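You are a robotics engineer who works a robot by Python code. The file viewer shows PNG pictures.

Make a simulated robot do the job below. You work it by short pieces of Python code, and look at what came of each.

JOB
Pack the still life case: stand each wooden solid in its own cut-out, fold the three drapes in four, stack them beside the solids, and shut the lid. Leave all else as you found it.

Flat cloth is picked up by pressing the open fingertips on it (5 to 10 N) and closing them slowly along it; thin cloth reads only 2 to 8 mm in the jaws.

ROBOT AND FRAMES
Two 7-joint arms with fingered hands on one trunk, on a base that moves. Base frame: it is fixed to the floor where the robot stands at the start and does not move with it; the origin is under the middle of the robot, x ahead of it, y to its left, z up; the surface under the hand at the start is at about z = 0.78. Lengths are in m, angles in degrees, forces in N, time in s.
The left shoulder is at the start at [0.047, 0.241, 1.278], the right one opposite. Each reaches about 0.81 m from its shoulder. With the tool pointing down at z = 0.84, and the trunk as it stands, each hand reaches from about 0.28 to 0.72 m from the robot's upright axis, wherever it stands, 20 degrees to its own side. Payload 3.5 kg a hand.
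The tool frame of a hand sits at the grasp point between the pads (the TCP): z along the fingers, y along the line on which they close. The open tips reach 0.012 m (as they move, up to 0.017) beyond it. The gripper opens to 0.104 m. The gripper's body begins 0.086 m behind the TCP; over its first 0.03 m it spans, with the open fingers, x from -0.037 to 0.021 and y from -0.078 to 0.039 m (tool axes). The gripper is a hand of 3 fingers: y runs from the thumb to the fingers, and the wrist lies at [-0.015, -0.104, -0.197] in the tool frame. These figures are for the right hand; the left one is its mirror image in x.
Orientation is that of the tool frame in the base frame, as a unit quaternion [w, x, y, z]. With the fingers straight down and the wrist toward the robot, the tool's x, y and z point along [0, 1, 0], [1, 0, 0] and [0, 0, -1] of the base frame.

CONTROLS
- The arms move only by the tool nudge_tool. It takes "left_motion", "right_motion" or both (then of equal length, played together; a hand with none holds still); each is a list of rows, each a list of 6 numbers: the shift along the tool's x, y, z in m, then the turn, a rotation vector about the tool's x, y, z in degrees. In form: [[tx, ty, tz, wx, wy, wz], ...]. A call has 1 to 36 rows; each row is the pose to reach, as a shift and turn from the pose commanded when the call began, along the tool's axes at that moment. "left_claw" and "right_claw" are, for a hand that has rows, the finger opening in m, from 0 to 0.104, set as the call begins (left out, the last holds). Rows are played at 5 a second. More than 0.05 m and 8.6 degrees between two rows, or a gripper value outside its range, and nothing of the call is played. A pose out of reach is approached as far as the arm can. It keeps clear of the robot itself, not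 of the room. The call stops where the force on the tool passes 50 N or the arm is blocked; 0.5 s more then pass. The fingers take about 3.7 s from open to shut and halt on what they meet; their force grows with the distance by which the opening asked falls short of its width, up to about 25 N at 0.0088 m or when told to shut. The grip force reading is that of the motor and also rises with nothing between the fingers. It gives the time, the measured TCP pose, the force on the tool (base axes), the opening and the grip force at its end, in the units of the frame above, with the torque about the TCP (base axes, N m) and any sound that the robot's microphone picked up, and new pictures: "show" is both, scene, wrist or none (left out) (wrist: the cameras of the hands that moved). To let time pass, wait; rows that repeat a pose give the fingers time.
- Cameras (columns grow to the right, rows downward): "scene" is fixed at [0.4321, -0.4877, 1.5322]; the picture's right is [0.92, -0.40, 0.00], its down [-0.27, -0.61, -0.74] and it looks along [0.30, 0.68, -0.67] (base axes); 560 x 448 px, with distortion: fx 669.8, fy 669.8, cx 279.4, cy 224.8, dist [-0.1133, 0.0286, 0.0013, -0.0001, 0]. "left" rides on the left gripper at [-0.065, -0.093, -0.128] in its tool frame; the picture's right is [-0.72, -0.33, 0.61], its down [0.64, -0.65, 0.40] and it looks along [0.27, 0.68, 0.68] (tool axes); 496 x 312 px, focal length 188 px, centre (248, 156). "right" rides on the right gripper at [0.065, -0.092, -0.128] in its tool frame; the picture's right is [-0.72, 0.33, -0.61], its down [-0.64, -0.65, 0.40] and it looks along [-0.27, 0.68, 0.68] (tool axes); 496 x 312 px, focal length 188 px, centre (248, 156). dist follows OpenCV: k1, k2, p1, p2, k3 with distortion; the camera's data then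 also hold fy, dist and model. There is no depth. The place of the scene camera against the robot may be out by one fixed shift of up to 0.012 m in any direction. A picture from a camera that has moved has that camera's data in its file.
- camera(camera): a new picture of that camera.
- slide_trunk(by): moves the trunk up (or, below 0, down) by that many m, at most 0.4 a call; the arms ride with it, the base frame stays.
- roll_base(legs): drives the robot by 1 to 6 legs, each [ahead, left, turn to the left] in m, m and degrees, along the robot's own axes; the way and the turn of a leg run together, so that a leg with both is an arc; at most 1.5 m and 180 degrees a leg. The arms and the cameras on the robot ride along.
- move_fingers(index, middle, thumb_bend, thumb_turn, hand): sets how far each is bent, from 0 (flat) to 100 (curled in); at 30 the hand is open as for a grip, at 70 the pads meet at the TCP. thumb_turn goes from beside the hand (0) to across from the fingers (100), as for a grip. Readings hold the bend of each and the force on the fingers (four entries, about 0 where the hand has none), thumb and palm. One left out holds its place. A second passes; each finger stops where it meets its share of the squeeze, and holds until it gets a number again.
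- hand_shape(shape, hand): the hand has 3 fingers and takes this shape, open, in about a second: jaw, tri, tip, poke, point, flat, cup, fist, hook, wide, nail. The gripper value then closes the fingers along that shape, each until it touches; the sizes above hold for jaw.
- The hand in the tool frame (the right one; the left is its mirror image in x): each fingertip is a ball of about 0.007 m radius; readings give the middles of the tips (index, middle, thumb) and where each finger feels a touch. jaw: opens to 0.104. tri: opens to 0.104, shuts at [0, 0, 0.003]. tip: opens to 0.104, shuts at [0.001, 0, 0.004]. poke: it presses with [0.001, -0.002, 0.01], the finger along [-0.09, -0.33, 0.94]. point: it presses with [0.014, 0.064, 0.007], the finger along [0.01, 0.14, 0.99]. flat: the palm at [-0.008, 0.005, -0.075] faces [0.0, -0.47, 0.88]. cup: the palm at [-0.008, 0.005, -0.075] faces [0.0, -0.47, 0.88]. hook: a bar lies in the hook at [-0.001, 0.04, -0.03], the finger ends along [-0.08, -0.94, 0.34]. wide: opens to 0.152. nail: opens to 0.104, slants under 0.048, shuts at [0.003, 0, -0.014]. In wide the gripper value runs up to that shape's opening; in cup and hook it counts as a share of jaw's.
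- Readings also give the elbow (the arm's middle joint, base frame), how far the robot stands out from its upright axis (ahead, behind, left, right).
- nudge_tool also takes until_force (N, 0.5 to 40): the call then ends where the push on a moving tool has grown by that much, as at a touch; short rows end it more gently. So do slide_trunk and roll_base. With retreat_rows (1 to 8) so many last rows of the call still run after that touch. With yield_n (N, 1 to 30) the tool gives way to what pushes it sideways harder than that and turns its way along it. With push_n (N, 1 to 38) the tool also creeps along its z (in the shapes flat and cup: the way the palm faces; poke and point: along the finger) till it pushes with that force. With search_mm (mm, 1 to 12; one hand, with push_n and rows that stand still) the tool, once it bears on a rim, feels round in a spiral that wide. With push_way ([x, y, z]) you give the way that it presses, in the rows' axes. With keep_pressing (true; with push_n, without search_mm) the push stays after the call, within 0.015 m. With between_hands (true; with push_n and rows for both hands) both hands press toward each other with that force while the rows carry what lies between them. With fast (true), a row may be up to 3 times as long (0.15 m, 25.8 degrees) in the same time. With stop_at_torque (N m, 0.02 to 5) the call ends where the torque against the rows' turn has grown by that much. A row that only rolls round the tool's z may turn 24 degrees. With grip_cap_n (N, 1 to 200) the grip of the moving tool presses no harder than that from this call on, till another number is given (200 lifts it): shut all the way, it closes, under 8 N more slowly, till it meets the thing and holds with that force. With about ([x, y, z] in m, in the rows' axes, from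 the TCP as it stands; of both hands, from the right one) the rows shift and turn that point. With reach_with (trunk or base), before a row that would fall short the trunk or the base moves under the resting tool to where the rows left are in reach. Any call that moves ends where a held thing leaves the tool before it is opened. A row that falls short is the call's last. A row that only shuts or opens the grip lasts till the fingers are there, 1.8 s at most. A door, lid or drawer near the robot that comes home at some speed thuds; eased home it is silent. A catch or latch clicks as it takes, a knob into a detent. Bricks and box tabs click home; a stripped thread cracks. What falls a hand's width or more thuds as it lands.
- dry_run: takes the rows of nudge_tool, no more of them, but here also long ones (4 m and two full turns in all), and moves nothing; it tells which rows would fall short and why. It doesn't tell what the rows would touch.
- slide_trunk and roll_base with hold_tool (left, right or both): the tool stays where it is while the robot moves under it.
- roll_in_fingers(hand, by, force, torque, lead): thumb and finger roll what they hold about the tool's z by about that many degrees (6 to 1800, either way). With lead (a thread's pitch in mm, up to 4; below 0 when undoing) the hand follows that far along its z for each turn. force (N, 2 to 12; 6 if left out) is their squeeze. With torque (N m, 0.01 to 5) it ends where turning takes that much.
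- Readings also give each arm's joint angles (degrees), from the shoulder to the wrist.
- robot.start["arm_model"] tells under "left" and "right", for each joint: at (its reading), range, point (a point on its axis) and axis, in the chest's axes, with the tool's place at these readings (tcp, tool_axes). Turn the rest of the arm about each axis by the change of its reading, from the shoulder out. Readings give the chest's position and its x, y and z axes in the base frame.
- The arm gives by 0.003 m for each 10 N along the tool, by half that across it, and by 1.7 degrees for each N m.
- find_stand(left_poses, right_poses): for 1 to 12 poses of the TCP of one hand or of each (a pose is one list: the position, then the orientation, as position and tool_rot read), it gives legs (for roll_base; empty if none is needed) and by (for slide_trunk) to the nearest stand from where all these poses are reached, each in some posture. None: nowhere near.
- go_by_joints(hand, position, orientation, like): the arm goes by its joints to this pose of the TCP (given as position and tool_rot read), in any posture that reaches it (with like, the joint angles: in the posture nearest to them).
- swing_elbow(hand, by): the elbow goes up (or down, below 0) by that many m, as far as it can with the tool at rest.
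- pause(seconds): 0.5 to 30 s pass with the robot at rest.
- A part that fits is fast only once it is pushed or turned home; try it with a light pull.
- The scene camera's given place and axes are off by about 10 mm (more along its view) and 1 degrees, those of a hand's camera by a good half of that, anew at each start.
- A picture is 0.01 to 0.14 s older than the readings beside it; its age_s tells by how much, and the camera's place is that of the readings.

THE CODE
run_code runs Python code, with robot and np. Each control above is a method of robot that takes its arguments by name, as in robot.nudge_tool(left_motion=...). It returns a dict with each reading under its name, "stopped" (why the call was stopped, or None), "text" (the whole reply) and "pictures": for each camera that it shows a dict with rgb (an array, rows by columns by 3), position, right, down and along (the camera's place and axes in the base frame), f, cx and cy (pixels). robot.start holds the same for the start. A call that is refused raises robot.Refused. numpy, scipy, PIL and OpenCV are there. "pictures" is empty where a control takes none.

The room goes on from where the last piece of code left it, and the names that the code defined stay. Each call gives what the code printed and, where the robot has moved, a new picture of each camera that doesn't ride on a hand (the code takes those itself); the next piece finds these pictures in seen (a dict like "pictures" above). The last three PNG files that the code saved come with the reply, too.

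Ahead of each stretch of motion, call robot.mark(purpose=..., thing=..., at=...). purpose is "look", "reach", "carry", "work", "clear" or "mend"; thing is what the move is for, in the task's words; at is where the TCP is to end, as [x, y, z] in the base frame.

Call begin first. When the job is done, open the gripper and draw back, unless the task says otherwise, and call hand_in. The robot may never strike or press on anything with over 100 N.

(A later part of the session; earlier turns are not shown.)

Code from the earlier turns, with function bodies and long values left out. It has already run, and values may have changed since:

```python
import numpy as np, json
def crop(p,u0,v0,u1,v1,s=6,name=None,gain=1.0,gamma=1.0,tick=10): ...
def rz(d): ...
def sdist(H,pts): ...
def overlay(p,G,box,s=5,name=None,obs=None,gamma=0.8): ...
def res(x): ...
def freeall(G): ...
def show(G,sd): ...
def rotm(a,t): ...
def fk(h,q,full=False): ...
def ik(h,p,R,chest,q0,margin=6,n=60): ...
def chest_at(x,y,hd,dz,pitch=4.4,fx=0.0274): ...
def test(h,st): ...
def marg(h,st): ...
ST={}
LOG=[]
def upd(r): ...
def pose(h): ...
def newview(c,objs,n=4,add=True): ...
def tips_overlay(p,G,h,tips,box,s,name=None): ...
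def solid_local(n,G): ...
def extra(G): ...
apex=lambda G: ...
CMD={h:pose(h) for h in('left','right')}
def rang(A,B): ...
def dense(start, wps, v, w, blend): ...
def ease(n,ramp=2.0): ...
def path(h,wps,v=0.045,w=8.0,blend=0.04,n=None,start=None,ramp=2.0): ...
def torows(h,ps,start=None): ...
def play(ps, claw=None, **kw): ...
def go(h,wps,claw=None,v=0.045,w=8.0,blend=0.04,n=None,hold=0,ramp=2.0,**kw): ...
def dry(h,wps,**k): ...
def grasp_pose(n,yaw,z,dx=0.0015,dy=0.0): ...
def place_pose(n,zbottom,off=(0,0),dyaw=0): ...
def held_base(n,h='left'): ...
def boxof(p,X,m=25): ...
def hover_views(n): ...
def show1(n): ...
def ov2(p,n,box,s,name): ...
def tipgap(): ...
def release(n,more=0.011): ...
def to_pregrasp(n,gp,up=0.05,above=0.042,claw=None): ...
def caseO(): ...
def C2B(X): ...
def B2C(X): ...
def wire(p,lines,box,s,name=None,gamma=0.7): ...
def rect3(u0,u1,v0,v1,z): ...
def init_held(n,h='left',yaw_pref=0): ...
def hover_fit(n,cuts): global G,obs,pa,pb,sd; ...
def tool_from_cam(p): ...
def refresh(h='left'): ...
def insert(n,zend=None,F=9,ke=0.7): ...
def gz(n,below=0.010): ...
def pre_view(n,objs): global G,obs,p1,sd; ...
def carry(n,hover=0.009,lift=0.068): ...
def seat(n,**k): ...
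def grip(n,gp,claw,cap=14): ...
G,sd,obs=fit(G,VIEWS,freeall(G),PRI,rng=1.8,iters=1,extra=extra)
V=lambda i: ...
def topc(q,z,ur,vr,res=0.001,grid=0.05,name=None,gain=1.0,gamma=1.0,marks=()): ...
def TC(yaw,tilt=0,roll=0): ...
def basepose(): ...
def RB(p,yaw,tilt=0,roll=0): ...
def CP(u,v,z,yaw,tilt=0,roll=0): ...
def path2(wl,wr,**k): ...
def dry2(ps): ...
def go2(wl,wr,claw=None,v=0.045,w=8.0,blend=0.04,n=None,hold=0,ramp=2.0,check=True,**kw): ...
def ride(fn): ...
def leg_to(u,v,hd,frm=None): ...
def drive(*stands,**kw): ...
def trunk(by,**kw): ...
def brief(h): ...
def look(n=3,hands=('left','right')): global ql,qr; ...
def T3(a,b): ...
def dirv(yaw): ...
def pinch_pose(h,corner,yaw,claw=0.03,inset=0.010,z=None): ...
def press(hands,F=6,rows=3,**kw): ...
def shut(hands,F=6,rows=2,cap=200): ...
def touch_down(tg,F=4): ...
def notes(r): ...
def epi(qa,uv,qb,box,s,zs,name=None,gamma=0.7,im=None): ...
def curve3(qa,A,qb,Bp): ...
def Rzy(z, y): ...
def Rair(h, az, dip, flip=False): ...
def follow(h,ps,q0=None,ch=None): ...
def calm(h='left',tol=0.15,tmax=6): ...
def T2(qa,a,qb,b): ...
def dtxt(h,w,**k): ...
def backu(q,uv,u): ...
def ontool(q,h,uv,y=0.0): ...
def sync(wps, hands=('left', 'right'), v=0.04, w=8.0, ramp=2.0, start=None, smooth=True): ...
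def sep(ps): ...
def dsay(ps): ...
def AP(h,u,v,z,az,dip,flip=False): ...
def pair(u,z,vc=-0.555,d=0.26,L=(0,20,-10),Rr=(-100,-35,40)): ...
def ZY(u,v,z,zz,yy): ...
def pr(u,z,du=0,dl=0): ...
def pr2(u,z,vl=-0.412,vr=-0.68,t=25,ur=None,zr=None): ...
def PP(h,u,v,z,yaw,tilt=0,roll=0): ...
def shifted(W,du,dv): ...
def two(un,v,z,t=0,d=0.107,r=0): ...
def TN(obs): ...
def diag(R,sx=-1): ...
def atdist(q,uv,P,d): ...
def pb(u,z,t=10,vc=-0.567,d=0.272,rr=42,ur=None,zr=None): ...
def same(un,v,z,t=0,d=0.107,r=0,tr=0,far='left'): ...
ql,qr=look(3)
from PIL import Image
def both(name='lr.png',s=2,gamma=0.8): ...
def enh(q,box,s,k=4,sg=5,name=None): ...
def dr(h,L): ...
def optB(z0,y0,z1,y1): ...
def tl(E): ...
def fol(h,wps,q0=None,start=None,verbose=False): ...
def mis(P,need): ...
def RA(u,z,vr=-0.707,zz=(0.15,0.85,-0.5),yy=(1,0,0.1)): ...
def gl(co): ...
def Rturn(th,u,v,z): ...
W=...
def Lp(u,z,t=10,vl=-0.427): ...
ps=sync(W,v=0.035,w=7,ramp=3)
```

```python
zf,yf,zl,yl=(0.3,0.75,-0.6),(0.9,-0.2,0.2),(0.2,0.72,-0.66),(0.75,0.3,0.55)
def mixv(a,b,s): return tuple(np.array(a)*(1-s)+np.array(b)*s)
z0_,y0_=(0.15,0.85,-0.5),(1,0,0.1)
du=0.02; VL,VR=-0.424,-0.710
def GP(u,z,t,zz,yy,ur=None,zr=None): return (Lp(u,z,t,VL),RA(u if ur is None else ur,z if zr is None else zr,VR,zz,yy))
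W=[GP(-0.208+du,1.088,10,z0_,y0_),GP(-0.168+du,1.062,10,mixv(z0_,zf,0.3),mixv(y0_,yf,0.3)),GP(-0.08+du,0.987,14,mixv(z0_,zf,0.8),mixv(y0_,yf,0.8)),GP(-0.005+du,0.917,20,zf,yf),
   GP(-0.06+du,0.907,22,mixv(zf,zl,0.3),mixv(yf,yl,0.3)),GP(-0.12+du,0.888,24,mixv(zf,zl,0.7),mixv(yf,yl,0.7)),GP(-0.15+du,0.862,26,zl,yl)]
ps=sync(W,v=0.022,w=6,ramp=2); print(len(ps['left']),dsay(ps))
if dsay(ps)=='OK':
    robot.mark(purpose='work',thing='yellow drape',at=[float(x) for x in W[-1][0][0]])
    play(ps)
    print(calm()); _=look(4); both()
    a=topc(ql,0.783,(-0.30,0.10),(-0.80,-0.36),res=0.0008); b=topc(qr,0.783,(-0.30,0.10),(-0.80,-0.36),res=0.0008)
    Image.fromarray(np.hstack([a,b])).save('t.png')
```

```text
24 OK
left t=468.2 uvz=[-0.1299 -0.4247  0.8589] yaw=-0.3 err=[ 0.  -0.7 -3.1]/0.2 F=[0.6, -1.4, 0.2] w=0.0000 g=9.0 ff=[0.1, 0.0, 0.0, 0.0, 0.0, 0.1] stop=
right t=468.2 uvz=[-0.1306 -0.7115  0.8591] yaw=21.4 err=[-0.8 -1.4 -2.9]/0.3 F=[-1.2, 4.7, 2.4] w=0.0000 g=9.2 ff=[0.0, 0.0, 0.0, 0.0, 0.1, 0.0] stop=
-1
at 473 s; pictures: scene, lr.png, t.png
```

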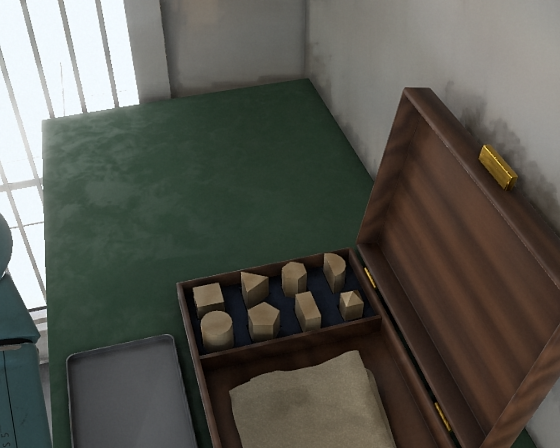

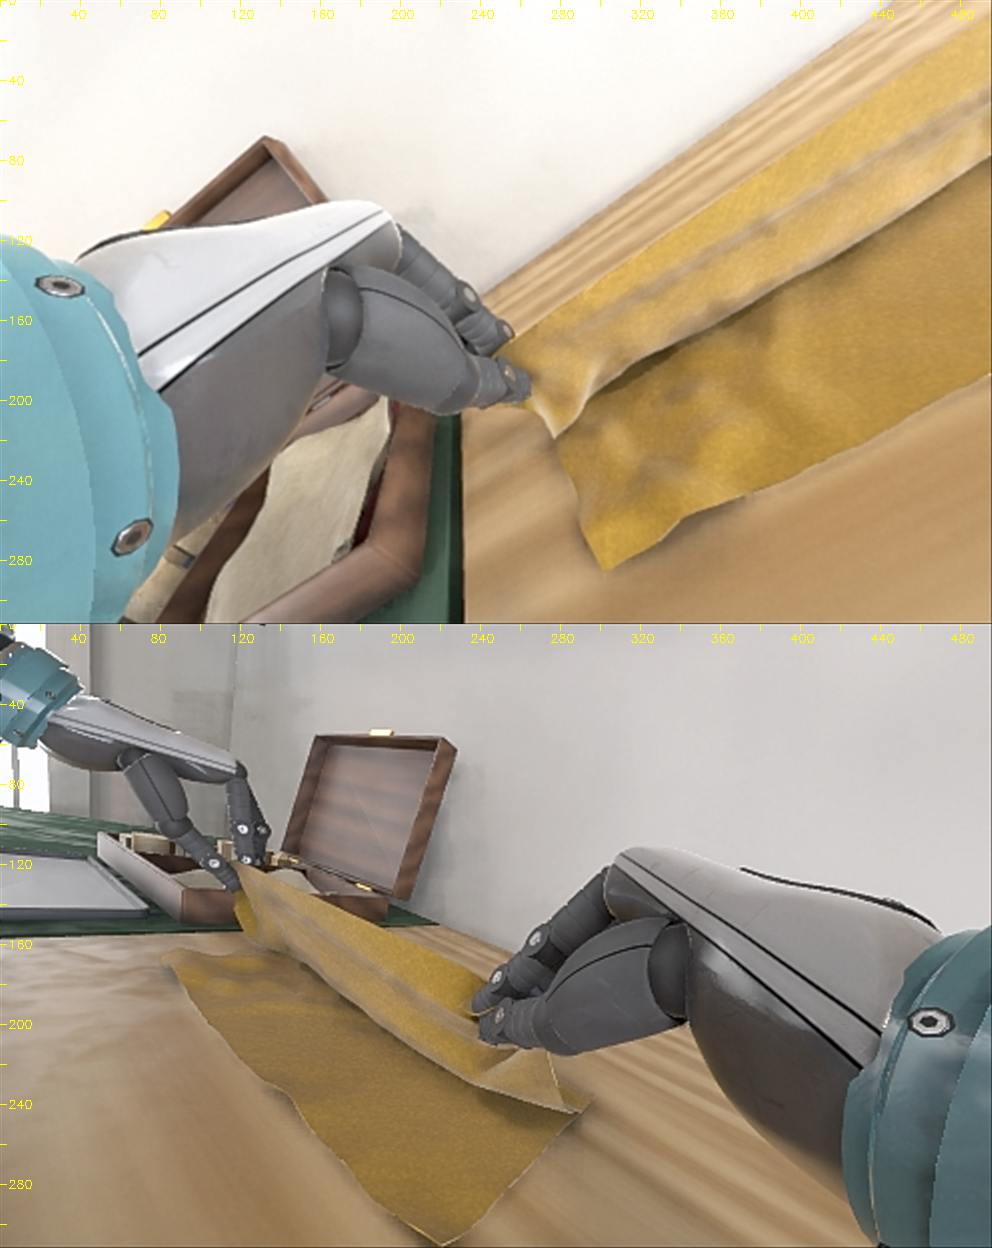

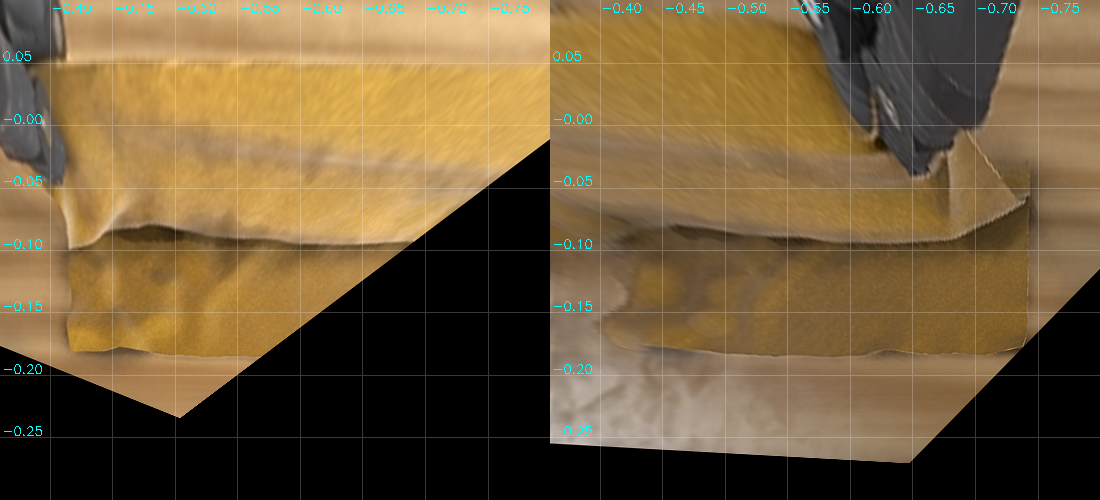

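```python
VL,VR=-0.427,-0.713
W=[GP(-0.156,0.835,27,zl,yl),GP(-0.169,0.806,28,zl,yl,zr=0.809)]
ps=sync(W,v=0.018,w=6,ramp=1.5); print(len(ps['left']),dsay(ps))
if dsay(ps)=='OK':
    robot.mark(purpose='work',thing='yellow drape',at=[float(x) for x in W[-1][0][0]])
    play(ps)
    print(calm()); _=look(4); both()
    a=topc(ql,0.785,(-0.26,0.06),(-0.80,-0.36),res=0.0008); b=topc(qr,0.785,(-0.26,0.06),(-0.80,-0.36),res=0.0008)
    Image.fromarray(np.hstack([a,b])).save('t.png')
```

```text
6 OK
left t=478.5 uvz=[-0.1684 -0.4278  0.8032] yaw=-0.1 err=[ 0.4 -0.9 -2.8]/0.2 F=[1.2, -1.3, 0.1] w=0.0000 g=9.1 ff=[0.0, 0.1, 0.1, 0.0, 0.0, 0.0] stop=
right t=478.5 uvz=[-0.1696 -0.7143  0.806 ] yaw=21.4 err=[-0.8 -1.2 -3. ]/0.3 F=[-1.2, 4.5, 2.5] w=0.0000 g=9.2 ff=[0.0, 0.0, 0.1, 0.1, 0.0, 0.0] stop=
2
at 481 s; pictures: scene, lr.png, t.png
```

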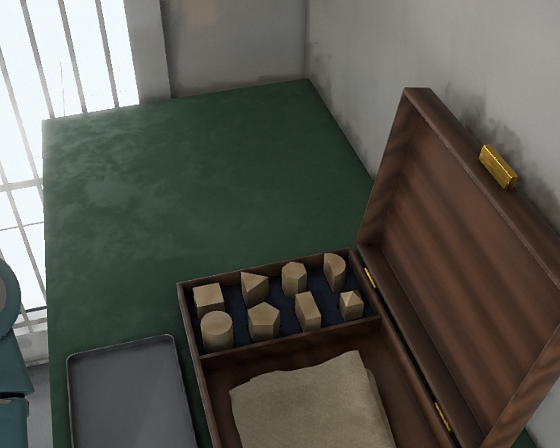

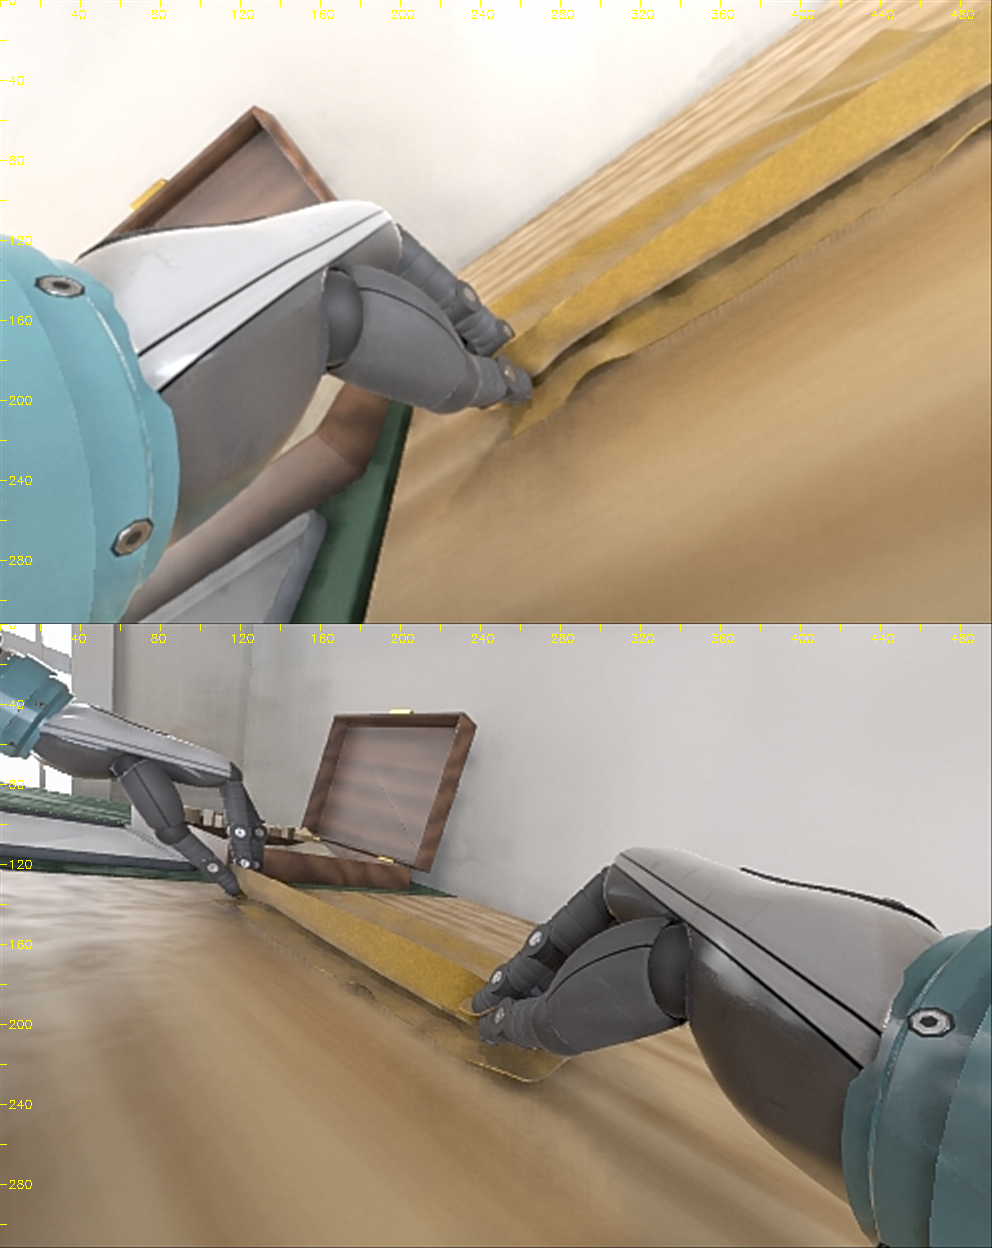

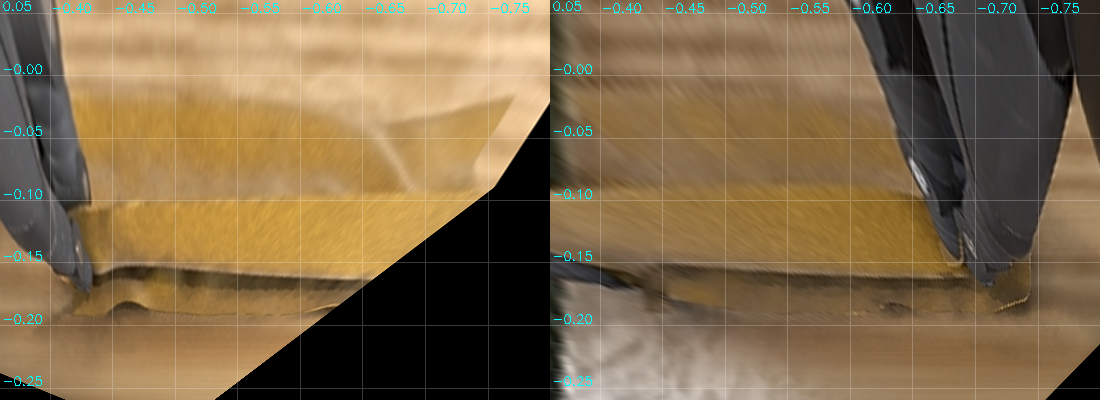

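```python
W=[GP(-0.180,0.8045,30,zl,yl,zr=0.808)]
ps=sync(W,v=0.008,w=6,ramp=1.0); print(len(ps['left']),dsay(ps))
play(ps)
W=[GP(-0.192,0.808,30,zl,yl,zr=0.811),GP(-0.212,0.825,28,zl,yl,zr=0.828),GP(-0.222,0.875,22,zl,yl,zr=0.878)]
ps=sync(W,v=0.02,w=6,ramp=2.0)
ps={h:[CMD[h]]*3+ps[h] for h in ps}; print(len(ps['left']),dsay(ps))
if dsay(ps)=='OK':
    robot.mark(purpose='clear',thing='yellow drape',at=[float(x) for x in W[-1][0][0]])
    play(ps,{'left':0.024,'right':0.024})
    print(calm()); _=look(4); both()
    a=topc(ql,0.785,(-0.26,0.06),(-0.80,-0.36),res=0.0008); b=topc(qr,0.785,(-0.26,0.06),(-0.80,-0.36),res=0.0008)
    Image.fromarray(np.hstack([a,b])).save('t.png')
```

```text
3 OK
left t=481.9 uvz=[-0.1794 -0.4284  0.8017] yaw=-0.5 err=[ 0.4 -1.5 -2.8]/0.6 F=[1.2, -0.9, -0.4] w=0.0000 g=9.0 ff=[0.0, 0.0, 0.1, 0.1, 0.0, 0.1] stop=
right t=481.9 uvz=[-0.181  -0.7147  0.8051] yaw=21.4 err=[-1.3 -1.6 -2.9]/0.3 F=[-1.2, 4.4, 2.3] w=0.0000 g=9.0 ff=[0.0, 0.1, 0.0, 0.0, 0.0, 0.0] stop=
10 OK
left t=484.9 uvz=[-0.2216 -0.4274  0.8722] yaw=-0.4 err=[ 0.4 -0.4 -2.8]/0.4 F=[0.3, 0.5, 0.3] w=0.0235 g=0.1 ff=[0.0, 0.0, 0.1, 0.0, 0.1, 0.0] stop=
right t=484.9 uvz=[-0.2226 -0.7146  0.8754] yaw=21.4 err=[-0.8 -1.5 -2.6]/0.3 F=[-1.3, 2.9, 1.5] w=0.0245 g=0.0 ff=[0.0, 0.1, 0.1, 0.1, 0.1, 0.0] stop=
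1
at 485 s; pictures: scene, lr.png, t.png
```

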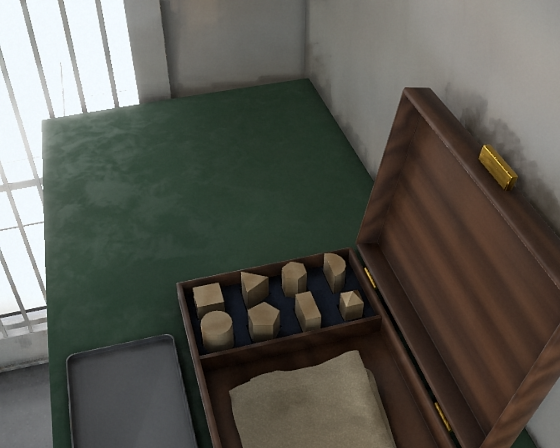

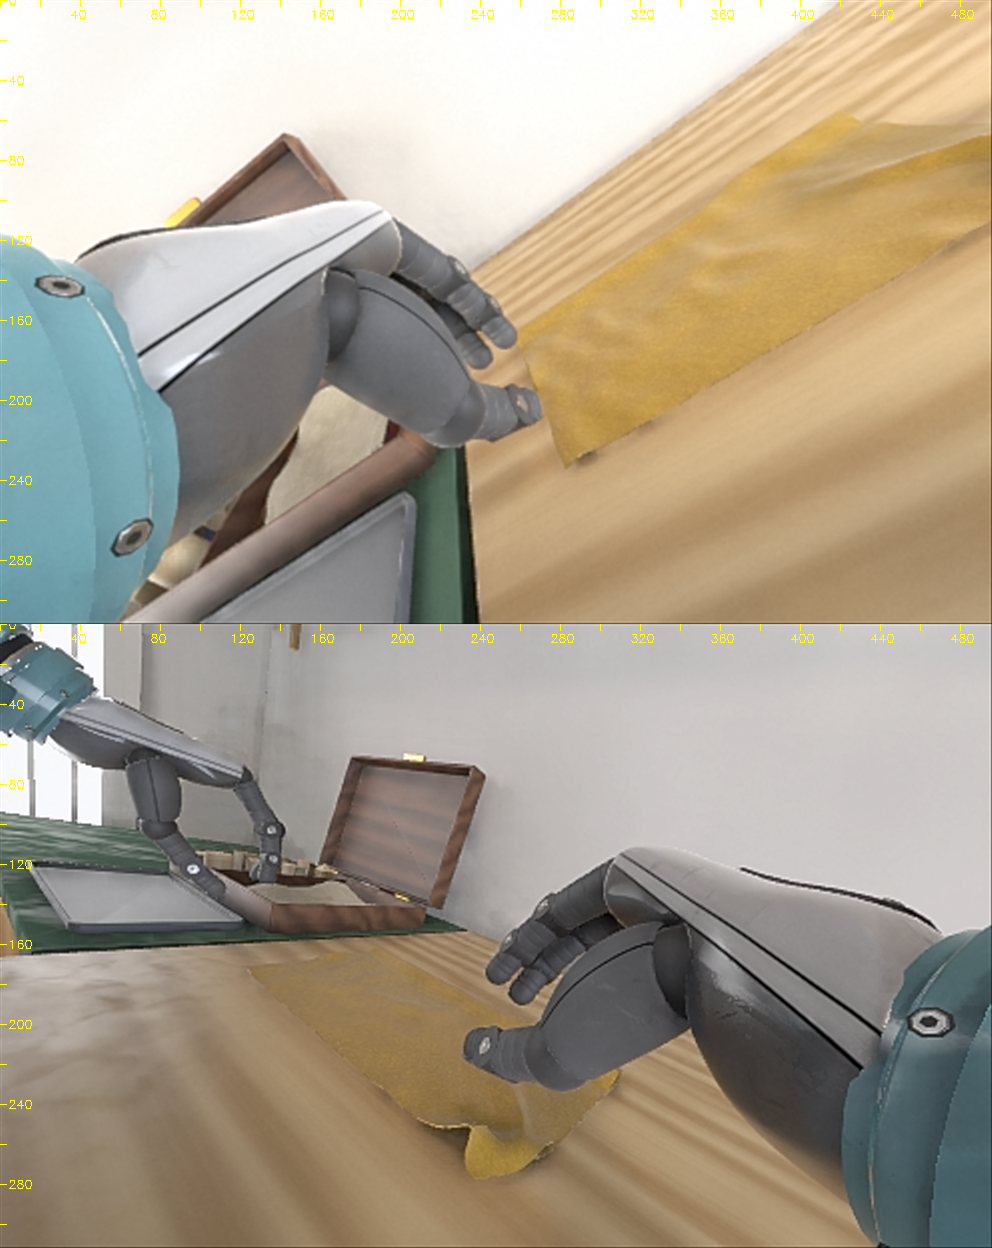

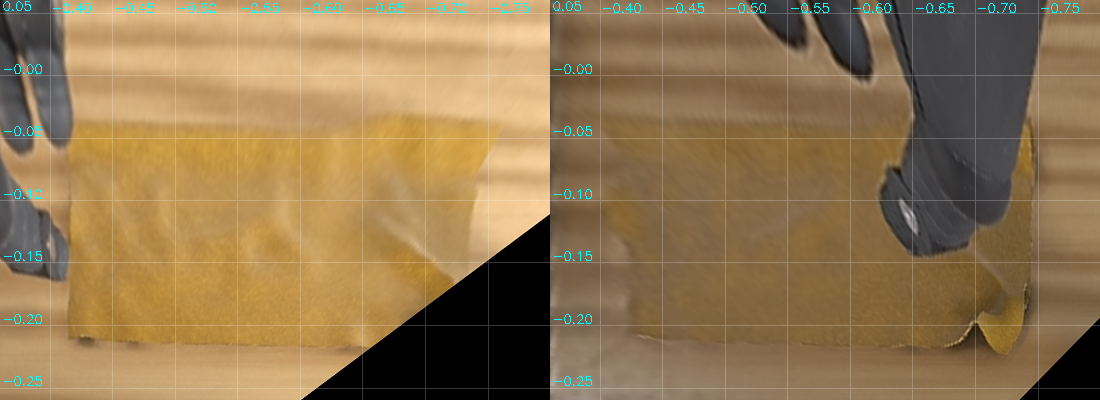

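```python
print(ST['left_joint angles'],ST['right_joint angles'])
un,vm,dd=-0.176,-0.579,0.108
print('ccw',dr('right',[PP('right',-0.14,-0.68,0.90,45,0,30),PP('right',-0.09,-0.62,0.88,75,0,10),PP('right',un+dd,vm,0.85,90),PP('right',un+dd,vm,0.797,90)]))
def desc(P):
    Rt=rz(-G['cyaw'])@P[1]; return B2C(P[0]).round(3).tolist(),Rt[:,2].round(2).tolist(),Rt[:,1].round(2).tolist()
for nm in('Lw','Rw'):
    print(nm); [print('  ',desc(P_)) for P_ in globals()[nm]]
print([ (l['clock'],l['right_joint angles']) for l in LOG if 'right_joint angles' in l and 'right_position' in l and abs(B2C(np.array(l['right_position']))[2]-0.795)<0.012 and B2C(np.array(l['right_position']))[1]<-0.5][-8:])
```

```text
[89.4, 47.3, -120.6, 142.4, -6.1, -84.1, 115.8] [29.0, 71.1, -57.4, 120.9, -129.3, -8.5, -146.7]
ccw right hand would fall short: row 1, 2, 3, 4 (row 1: joint 3, 5 at its end (1 is at the shoulder); short by 0.011 m and 6.0 degrees; another posture of the arm reaches the last pose; with reach_with the robot looks for a place from which the rows are in reach) / right fingertips at the last pose, as now bent (base frame): [[0.51, -0.443, 0.79], [0.527, -0.446, 0.79], [0.51, -0.485, 0.791]]
Lw
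   ([-0.232, -0.443, 0.818], [0.42, -0.17, -0.89], [0.91, -0.0, 0.42])
   ([-0.24, -0.44, 0.86], [0.28, -0.18, -0.94], [0.94, -0.13, 0.31])
   ([-0.235, -0.45, 0.89], [0.12, -0.15, -0.98], [0.89, -0.42, 0.17])
   ([-0.225, -0.465, 0.9], [0.05, -0.11, -0.99], [0.76, -0.64, 0.1])
   ([-0.215, -0.48, 0.9], [0.03, -0.04, -1.0], [0.57, -0.82, 0.05])
   ([-0.21, -0.51, 0.895], [0.0, 0.0, -1.0], [0.34, -0.94, 0.0])
   ([-0.205, -0.565, 0.885], [0.0, 0.0, -1.0], [0.03, -1.0, 0.0])
Rw
   ([-0.208, -0.745, 0.826], [0.28, 0.72, -0.63], [0.91, -0.0, 0.41])
   ([-0.2, -0.76, 0.9], [0.13, 0.64, -0.75], [0.98, -0.0, 0.17])
   ([-0.17, -0.76, 0.95], [0.3, 0.51, -0.81], [0.7, -0.7, -0.17])
   ([-0.15, -0.745, 0.95], [0.56, 0.31, -0.76], [-0.15, -0.87, -0.47])
   ([-0.14, -0.72, 0.93], [0.44, 0.3, -0.84], [-0.77, -0.36, -0.53])
   ([-0.125, -0.67, 0.91], [0.46, 0.17, -0.87], [-0.81, 0.47, -0.34])
   ([-0.1, -0.595, 0.885], [0.0, 0.0, -1.0], [-0.03, 1.0, 0.0])
[(214.3, [92.7, 10.1, -115.0, 59.4, -43.1, 42.7, 111.0]), (217.7, [92.8, 10.0, -114.9, 59.3, -43.1, 43.0, 110.7]), (361.7, [4.6, 52.1, -33.0, 108.4, -155.8, -6.7, -121.6]), (373.5, [73.5, 14.2, -72.6, 57.2, -84.9, 64.1, 118.9]), (374.8, [73.2, 14.1, -72.5, 56.7, -84.8, 63.7, 118.2]), (378.4, [73.4, 14.2, -72.7, 57.1, -85.0, 63.9, 118.8]), (478.5, [44.4, 59.7, -75.9, 99.1, -141.8, -18.3, -134.0]), (481.9, [41.6, 60.8, -74.0, 101.2, -140.8, -18.0, -136.3])]
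at 485 s; pictures: scene
```

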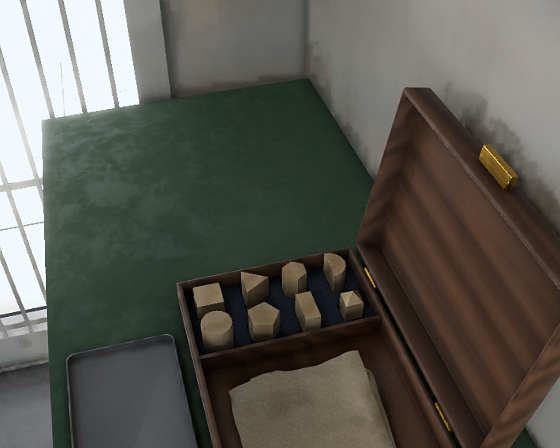

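```python
Rw3=[CP(-0.195,-0.74,0.92,0,10,40),CP(-0.165,-0.755,0.95,-45,-10,35),CP(-0.14,-0.745,0.95,-100,-28,30),CP(-0.122,-0.72,0.93,-155,-32,-5),CP(-0.10,-0.67,0.91,-210,-20,-22),PP('right',un+dd,-0.59,0.875,-268)]
Lw3=[CP(-0.22,-0.432,0.89,-8,17,-10),CP(-0.213,-0.448,0.90,-25,10,-6),CP(-0.205,-0.465,0.90,-40,6,-4),CP(-0.197,-0.485,0.90,-55,3,0),CP(-0.188,-0.515,0.893,-70,0,0),PP('left',un,-0.57,0.875,-88)]
W=list(zip(Lw3,Rw3))
ps=sync(W,v=0.04,w=8,ramp=2); n_=len(ps['left']); print(n_,sep(ps))
print(dr('right',Rw3+[PP('right',un+dd,vm,0.797,-268)])[:200]); print(dr('left',Lw3+[PP('left',un,vm,0.797,-88)])[:200])
k_=n_//2
p1={h:ps[h][:k_] for h in ps}; p2={h:ps[h][k_:] for h in ps}
print(dsay(p1),rang(CMD['right'][1],p1['right'][-1][1]),rang(p1['right'][-1][1],p2['right'][-1][1]))
```

```text
41 [0.288 0.293 0.3   0.306 0.31  0.313 0.315 0.317 0.317 0.317 0.316 0.313 0.31  0.308 0.305 0.302 0.298 0.294 0.29  0.284 0.278 0.271 0.263 0.255 0.246 0.236
 0.226 0.216 0.205 0.194 0.182 0.17  0.158 0.147 0.137 0.128 0.121 0.115 0.112 0.11  0.11 ]
right hand would fall short: row 5, 6, 7 (row 5: joint 5 at its end (1 is at the shoulder); short by 0.037 m and 197.0 degrees; another posture of the arm reaches the last pose; with reach_with the ro
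every row is in reach / left fingertips at the last pose, as now bent (base frame): [[0.399, -0.467, 0.79], [0.415, -0.469, 0.79], [0.409, -0.429, 0.791]]
OK 141.94465342605176 150.9629070004817
at 485 s; pictures: scene
```

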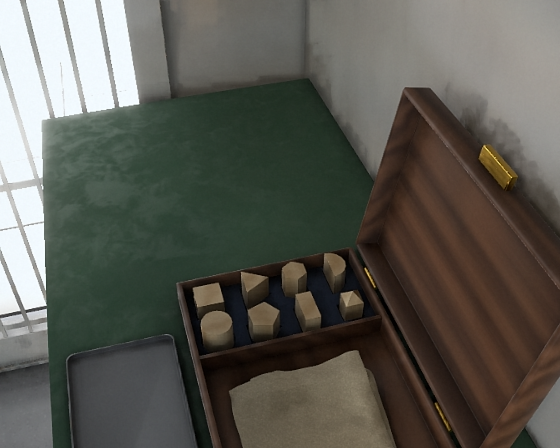

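```python
robot.mark(purpose='reach',thing='yellow drape',at=[float(x) for x in C2B([un,vm,0.797])])
play(p1,{'left':0.06,'right':0.06})
s_=dsay(p2); print(s_,ST['right_joint angles'])
if s_=='OK':
    play(p2)
    _=look(4); both()
    a=topc(ql,0.785,(-0.28,0.04),(-0.80,-0.36),res=0.0008); b=topc(qr,0.785,(-0.28,0.04),(-0.80,-0.36),res=0.0008)
    Image.fromarray(np.hstack([a,b])).save('t.png')
    print(ST['left_joint angles'],ST['right_joint angles'])
```

```text
left t=489.4 uvz=[-0.2022 -0.4705  0.8976] yaw=-43.9 err=[ 0.7 -1.3 -2.4]/0.5 F=[0.3, 0.1, 0.9] w=0.0600 g=0.0 ff=[0.0, 0.0, 0.1, 0.0, 0.0, 0.0] stop=
right t=489.4 uvz=[-0.136  -0.7427  0.9448] yaw=-111.9 err=[-0.9 -1.5 -3.1]/0.3 F=[-1.3, 1.1, 3.3] w=0.0590 g=0.1 ff=[0.1, 0.0, 0.0, 0.0, 0.1, 0.0] stop=
OK [80.4, 36.5, -69.0, 114.7, -120.3, 114.1, 13.3]
left t=494.0 uvz=[-0.178  -0.5708  0.8721] yaw=-88.1 err=[-0.1 -0.7 -2.9]/0.2 F=[0.7, -0.1, 0.6] w=0.0600 g=0.1 ff=[0.1, 0.0, 0.1, 0.0, 0.0, 0.1] stop=
right t=494.0 uvz=[-0.0707 -0.5923  0.8724] yaw=92.1 err=[-1.  -2.1 -2.6]/0.3 F=[-0.1, 0.2, 0.0] w=0.0590 g=0.0 ff=[0.0, 0.1, 0.0, 0.0, 0.0, 0.1] stop=
[102.0, 22.5, -109.9, 92.7, 110.2, -37.1, -30.4] [78.4, 13.1, -64.0, 56.1, -88.0, 73.9, 122.2]
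at 494 s; pictures: scene, lr.png, t.png
```

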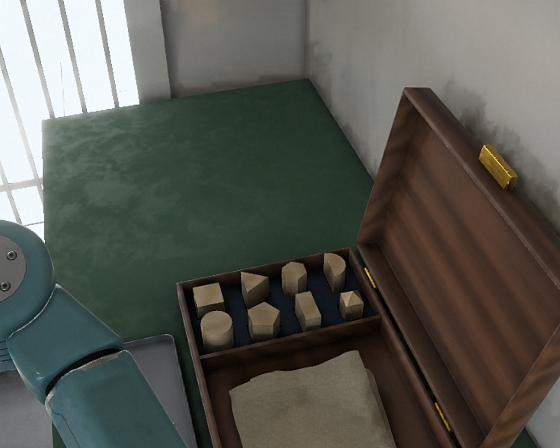

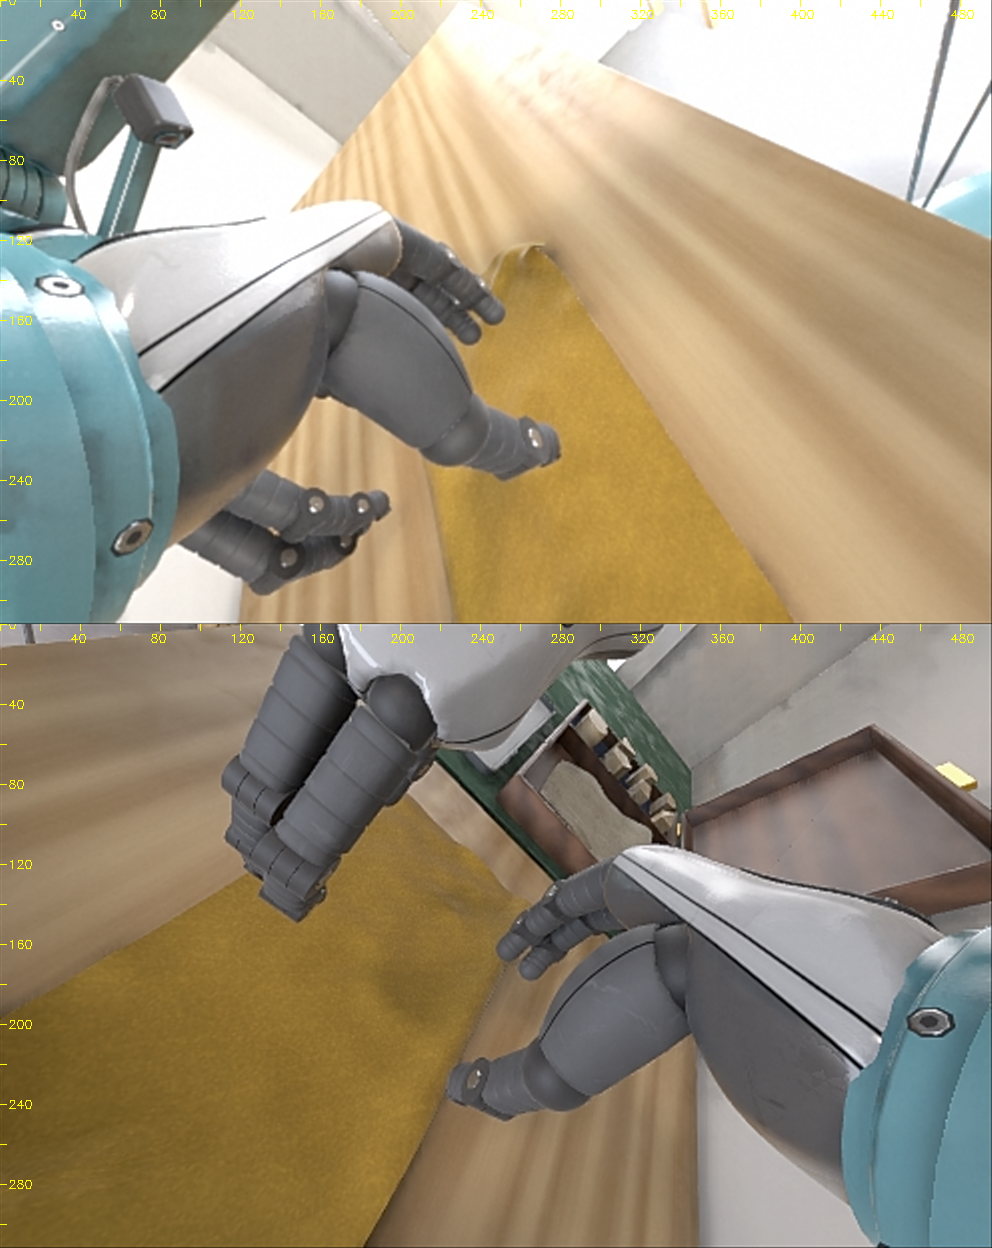

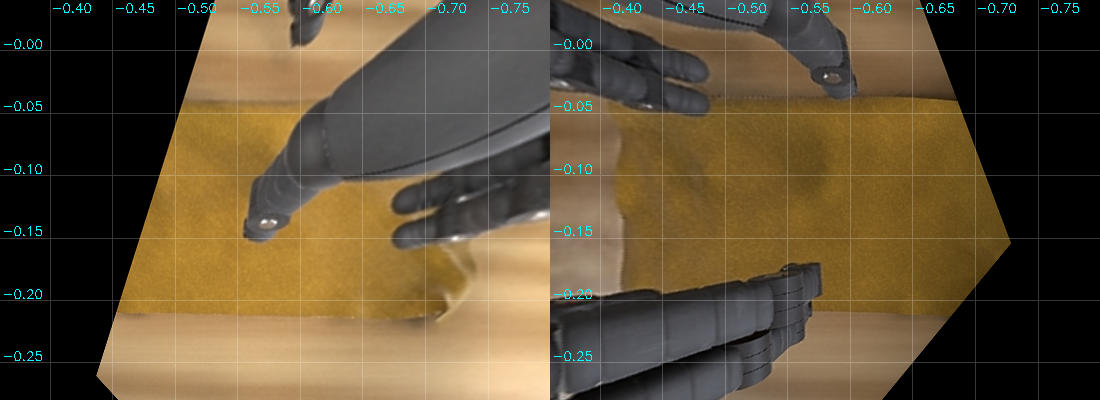

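```python
W=[(PP('left',-0.177,-0.577,0.797,-88),PP('right',-0.067,-0.5765,0.797,92))]
ps=sync(W,v=0.025,w=6,ramp=2); print(len(ps['left']),dsay(ps))
play(ps)
press(['left','right'],F=6,rows=4)
shut(['left','right'],F=5,rows=2,cap=7.8)
_=look(4); both()
```

```text
6 OK
left t=495.5 uvz=[-0.1789 -0.5774  0.7936] yaw=-88.0 err=[ 0.1 -0.3 -3.4]/0.2 F=[0.8, 0.0, 0.5] w=0.0600 g=0.2 ff=[0.0, 0.0, 0.1, 0.0, 0.1, 0.0] stop=
right t=495.5 uvz=[-0.07   -0.5785  0.7936] yaw=92.1 err=[-1.2 -1.8 -3.4]/0.3 F=[-0.1, -0.1, 0.2] w=0.0590 g=0.0 ff=[0.0, 0.1, 0.1, 0.0, 0.0, 0.1] stop=
left t=496.8 uvz=[-0.1787 -0.5782  0.7923] yaw=-88.0 err=[0. 0. 0.]/0.0 F=[0.8, 0.3, 5.4] w=0.0591 g=0.1 ff=[0.1, 0.0, 0.1, 0.1, 0.0, 0.0] stop=
right t=496.8 uvz=[-0.0697 -0.5781  0.7924] yaw=92.2 err=[0. 0. 0.]/0.0 F=[0.1, -0.9, 4.8] w=0.0600 g=0.1 ff=[0.0, 0.1, 0.1, 0.0, 0.0, 0.0] stop=
left t=500.2 uvz=[-0.1787 -0.5779  0.7935] yaw=-88.0 err=[0. 0. 0.]/0.0 F=[1.5, 0.1, 4.2] w=0.0000 g=7.3 ff=[0.1, 0.0, 0.0, 0.0, 0.1, 0.0] stop=
right t=500.2 uvz=[-0.0696 -0.578   0.7933] yaw=92.1 err=[0. 0. 0.]/0.0 F=[0.3, -1.0, 5.7] w=0.0000 g=7.7 ff=[0.0, 0.0, 0.1, 0.1, 0.0, 0.0] stop=
at 500 s; pictures: scene, lr.png
```

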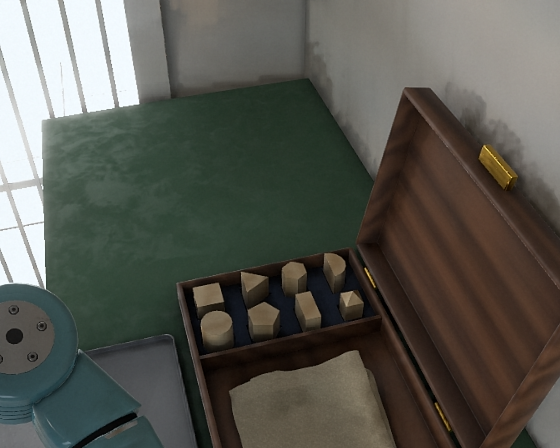

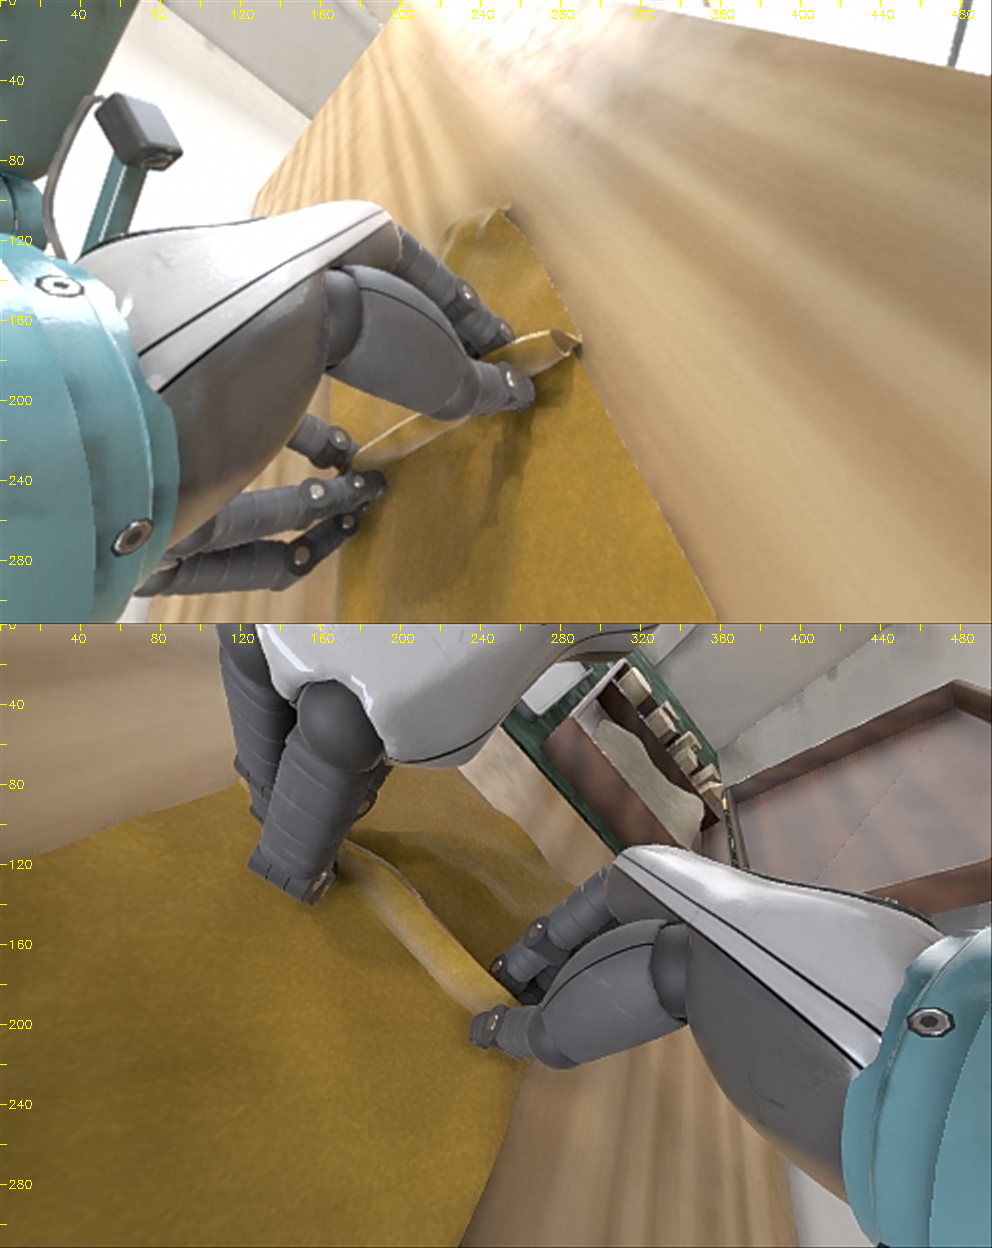

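```python
for h in('left','right'): print(h,ST[h+'_bend'],ST[h+'_fingertips'],ST[h+'_shape'],ST[h+'_width'])
for l in LOG:
    if l.get('clock') and (374<l['clock']<383 or 213<l['clock']<222): print(l['clock'],l['right_bend'],l['right_fingertips'],l['right_grasp_force'])
a=crop(ql,140,140,320,270,5,'a.png',gamma=0.7); b=crop(qr,140,90,320,240,5,'b.png',gamma=0.7)
```

```text
left [70.0, 70.0, 70.0, 100.0] [[-0.0073, 0.0031, 0.0036], [0.0116, 0.0054, 0.005], [0.0011, -0.0105, 0.0042]] jaw 0.0
right [70.0, 71.0, 70.0, 100.0] [[0.0071, 0.0026, 0.004], [-0.0112, 0.0036, 0.003], [-0.0005, -0.0128, 0.0033]] jaw 0.0
214.3 [47.0, 48.0, 48.0, 100.0] [[0.0061, 0.0367, 0.005], [-0.0103, 0.0363, 0.0043], [0.0004, -0.037, 0.0024]] 0.1
217.7 [70.0, 71.0, 69.0, 100.0] [[0.0078, 0.003, 0.004], [-0.0111, 0.002, 0.0039], [-0.0004, -0.0123, 0.0042]] 7.1
220.1 [70.0, 71.0, 69.0, 100.0] [[0.0078, 0.003, 0.004], [-0.0111, 0.003, 0.0043], [-0.0004, -0.0123, 0.0042]] 7.0
374.8 [45.0, 46.0, 44.0, 100.0] [[0.0057, 0.0391, 0.0042], [-0.0112, 0.0383, 0.0038], [0.0006, -0.0399, 0.0028]] 0.1
378.4 [69.0, 71.0, 70.0, 100.0] [[0.0062, 0.0039, 0.0045], [-0.0109, 0.003, 0.005], [-0.0008, -0.012, 0.0034]] 7.8
381.1 [69.0, 70.0, 70.0, 100.0] [[0.0069, 0.0034, 0.0036], [-0.0109, 0.003, 0.005], [-0.0008, -0.012, 0.0034]] 8.1
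at 500 s; pictures: a.png, b.png
```

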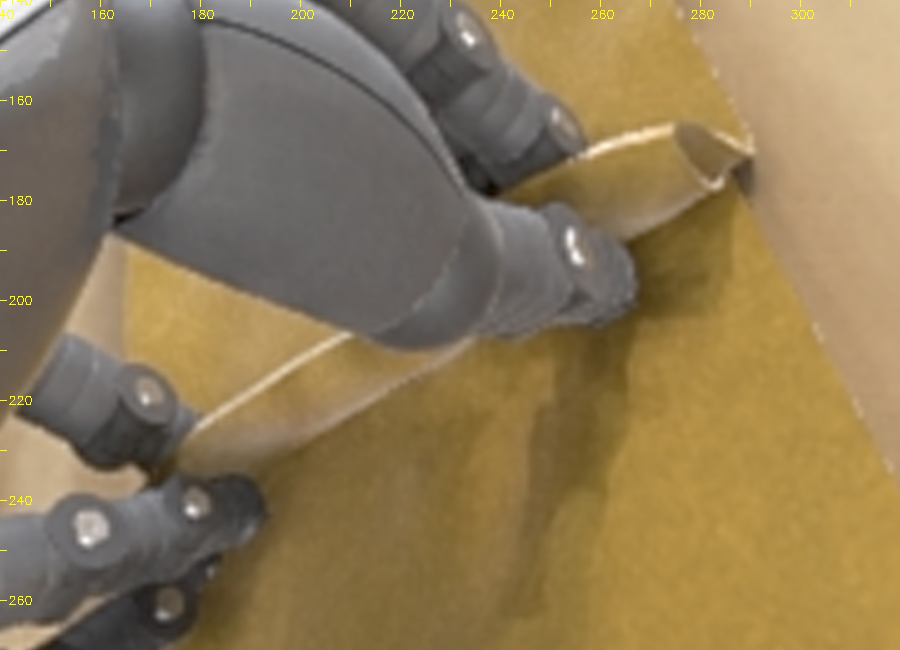

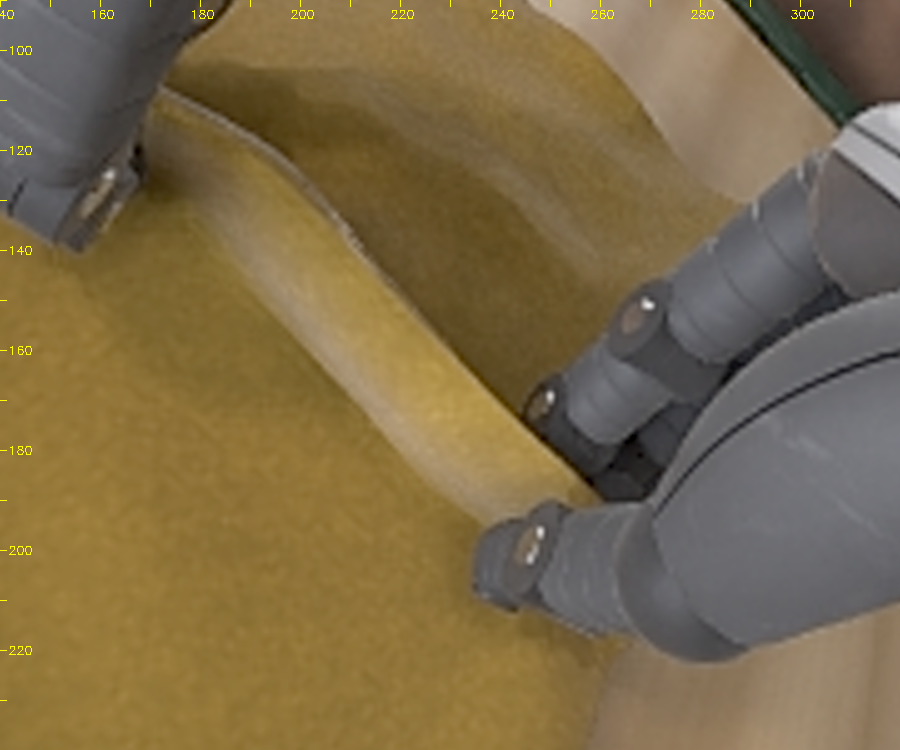

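```python
W=[(PP('left',-0.1765,-0.577,0.825,-88),PP('right',-0.0685,-0.577,0.825,92)),two(-0.177,-0.575,0.90,d=0.107),two(-0.178,-0.56,1.0,d=0.107)]
ps=sync(W,v=0.025,w=6,ramp=3); print(len(ps['left']),dsay(ps))
robot.mark(purpose='work',thing='yellow drape',at=[float(x) for x in W[-1][0][0]])
play(ps)
print(calm()); _=look(4); both()
```

```text
12 OK
left t=503.1 uvz=[-0.1802 -0.5602  0.9981] yaw=-90.1 err=[-0.2 -0.1 -1.9]/0.3 F=[1.0, 0.1, -0.3] w=0.0000 g=8.3 ff=[0.0, 0.0, 0.1, 0.1, 0.0, 0.0] stop=
right t=503.1 uvz=[-0.0724 -0.5615  0.9971] yaw=90.0 err=[ 0.4 -1.6 -2.9]/0.2 F=[0.0, 0.2, -0.6] w=0.0000 g=8.1 ff=[0.0, 0.1, 0.0, 0.1, 0.0, 0.0] stop=
2
at 504 s; pictures: scene, lr.png
```

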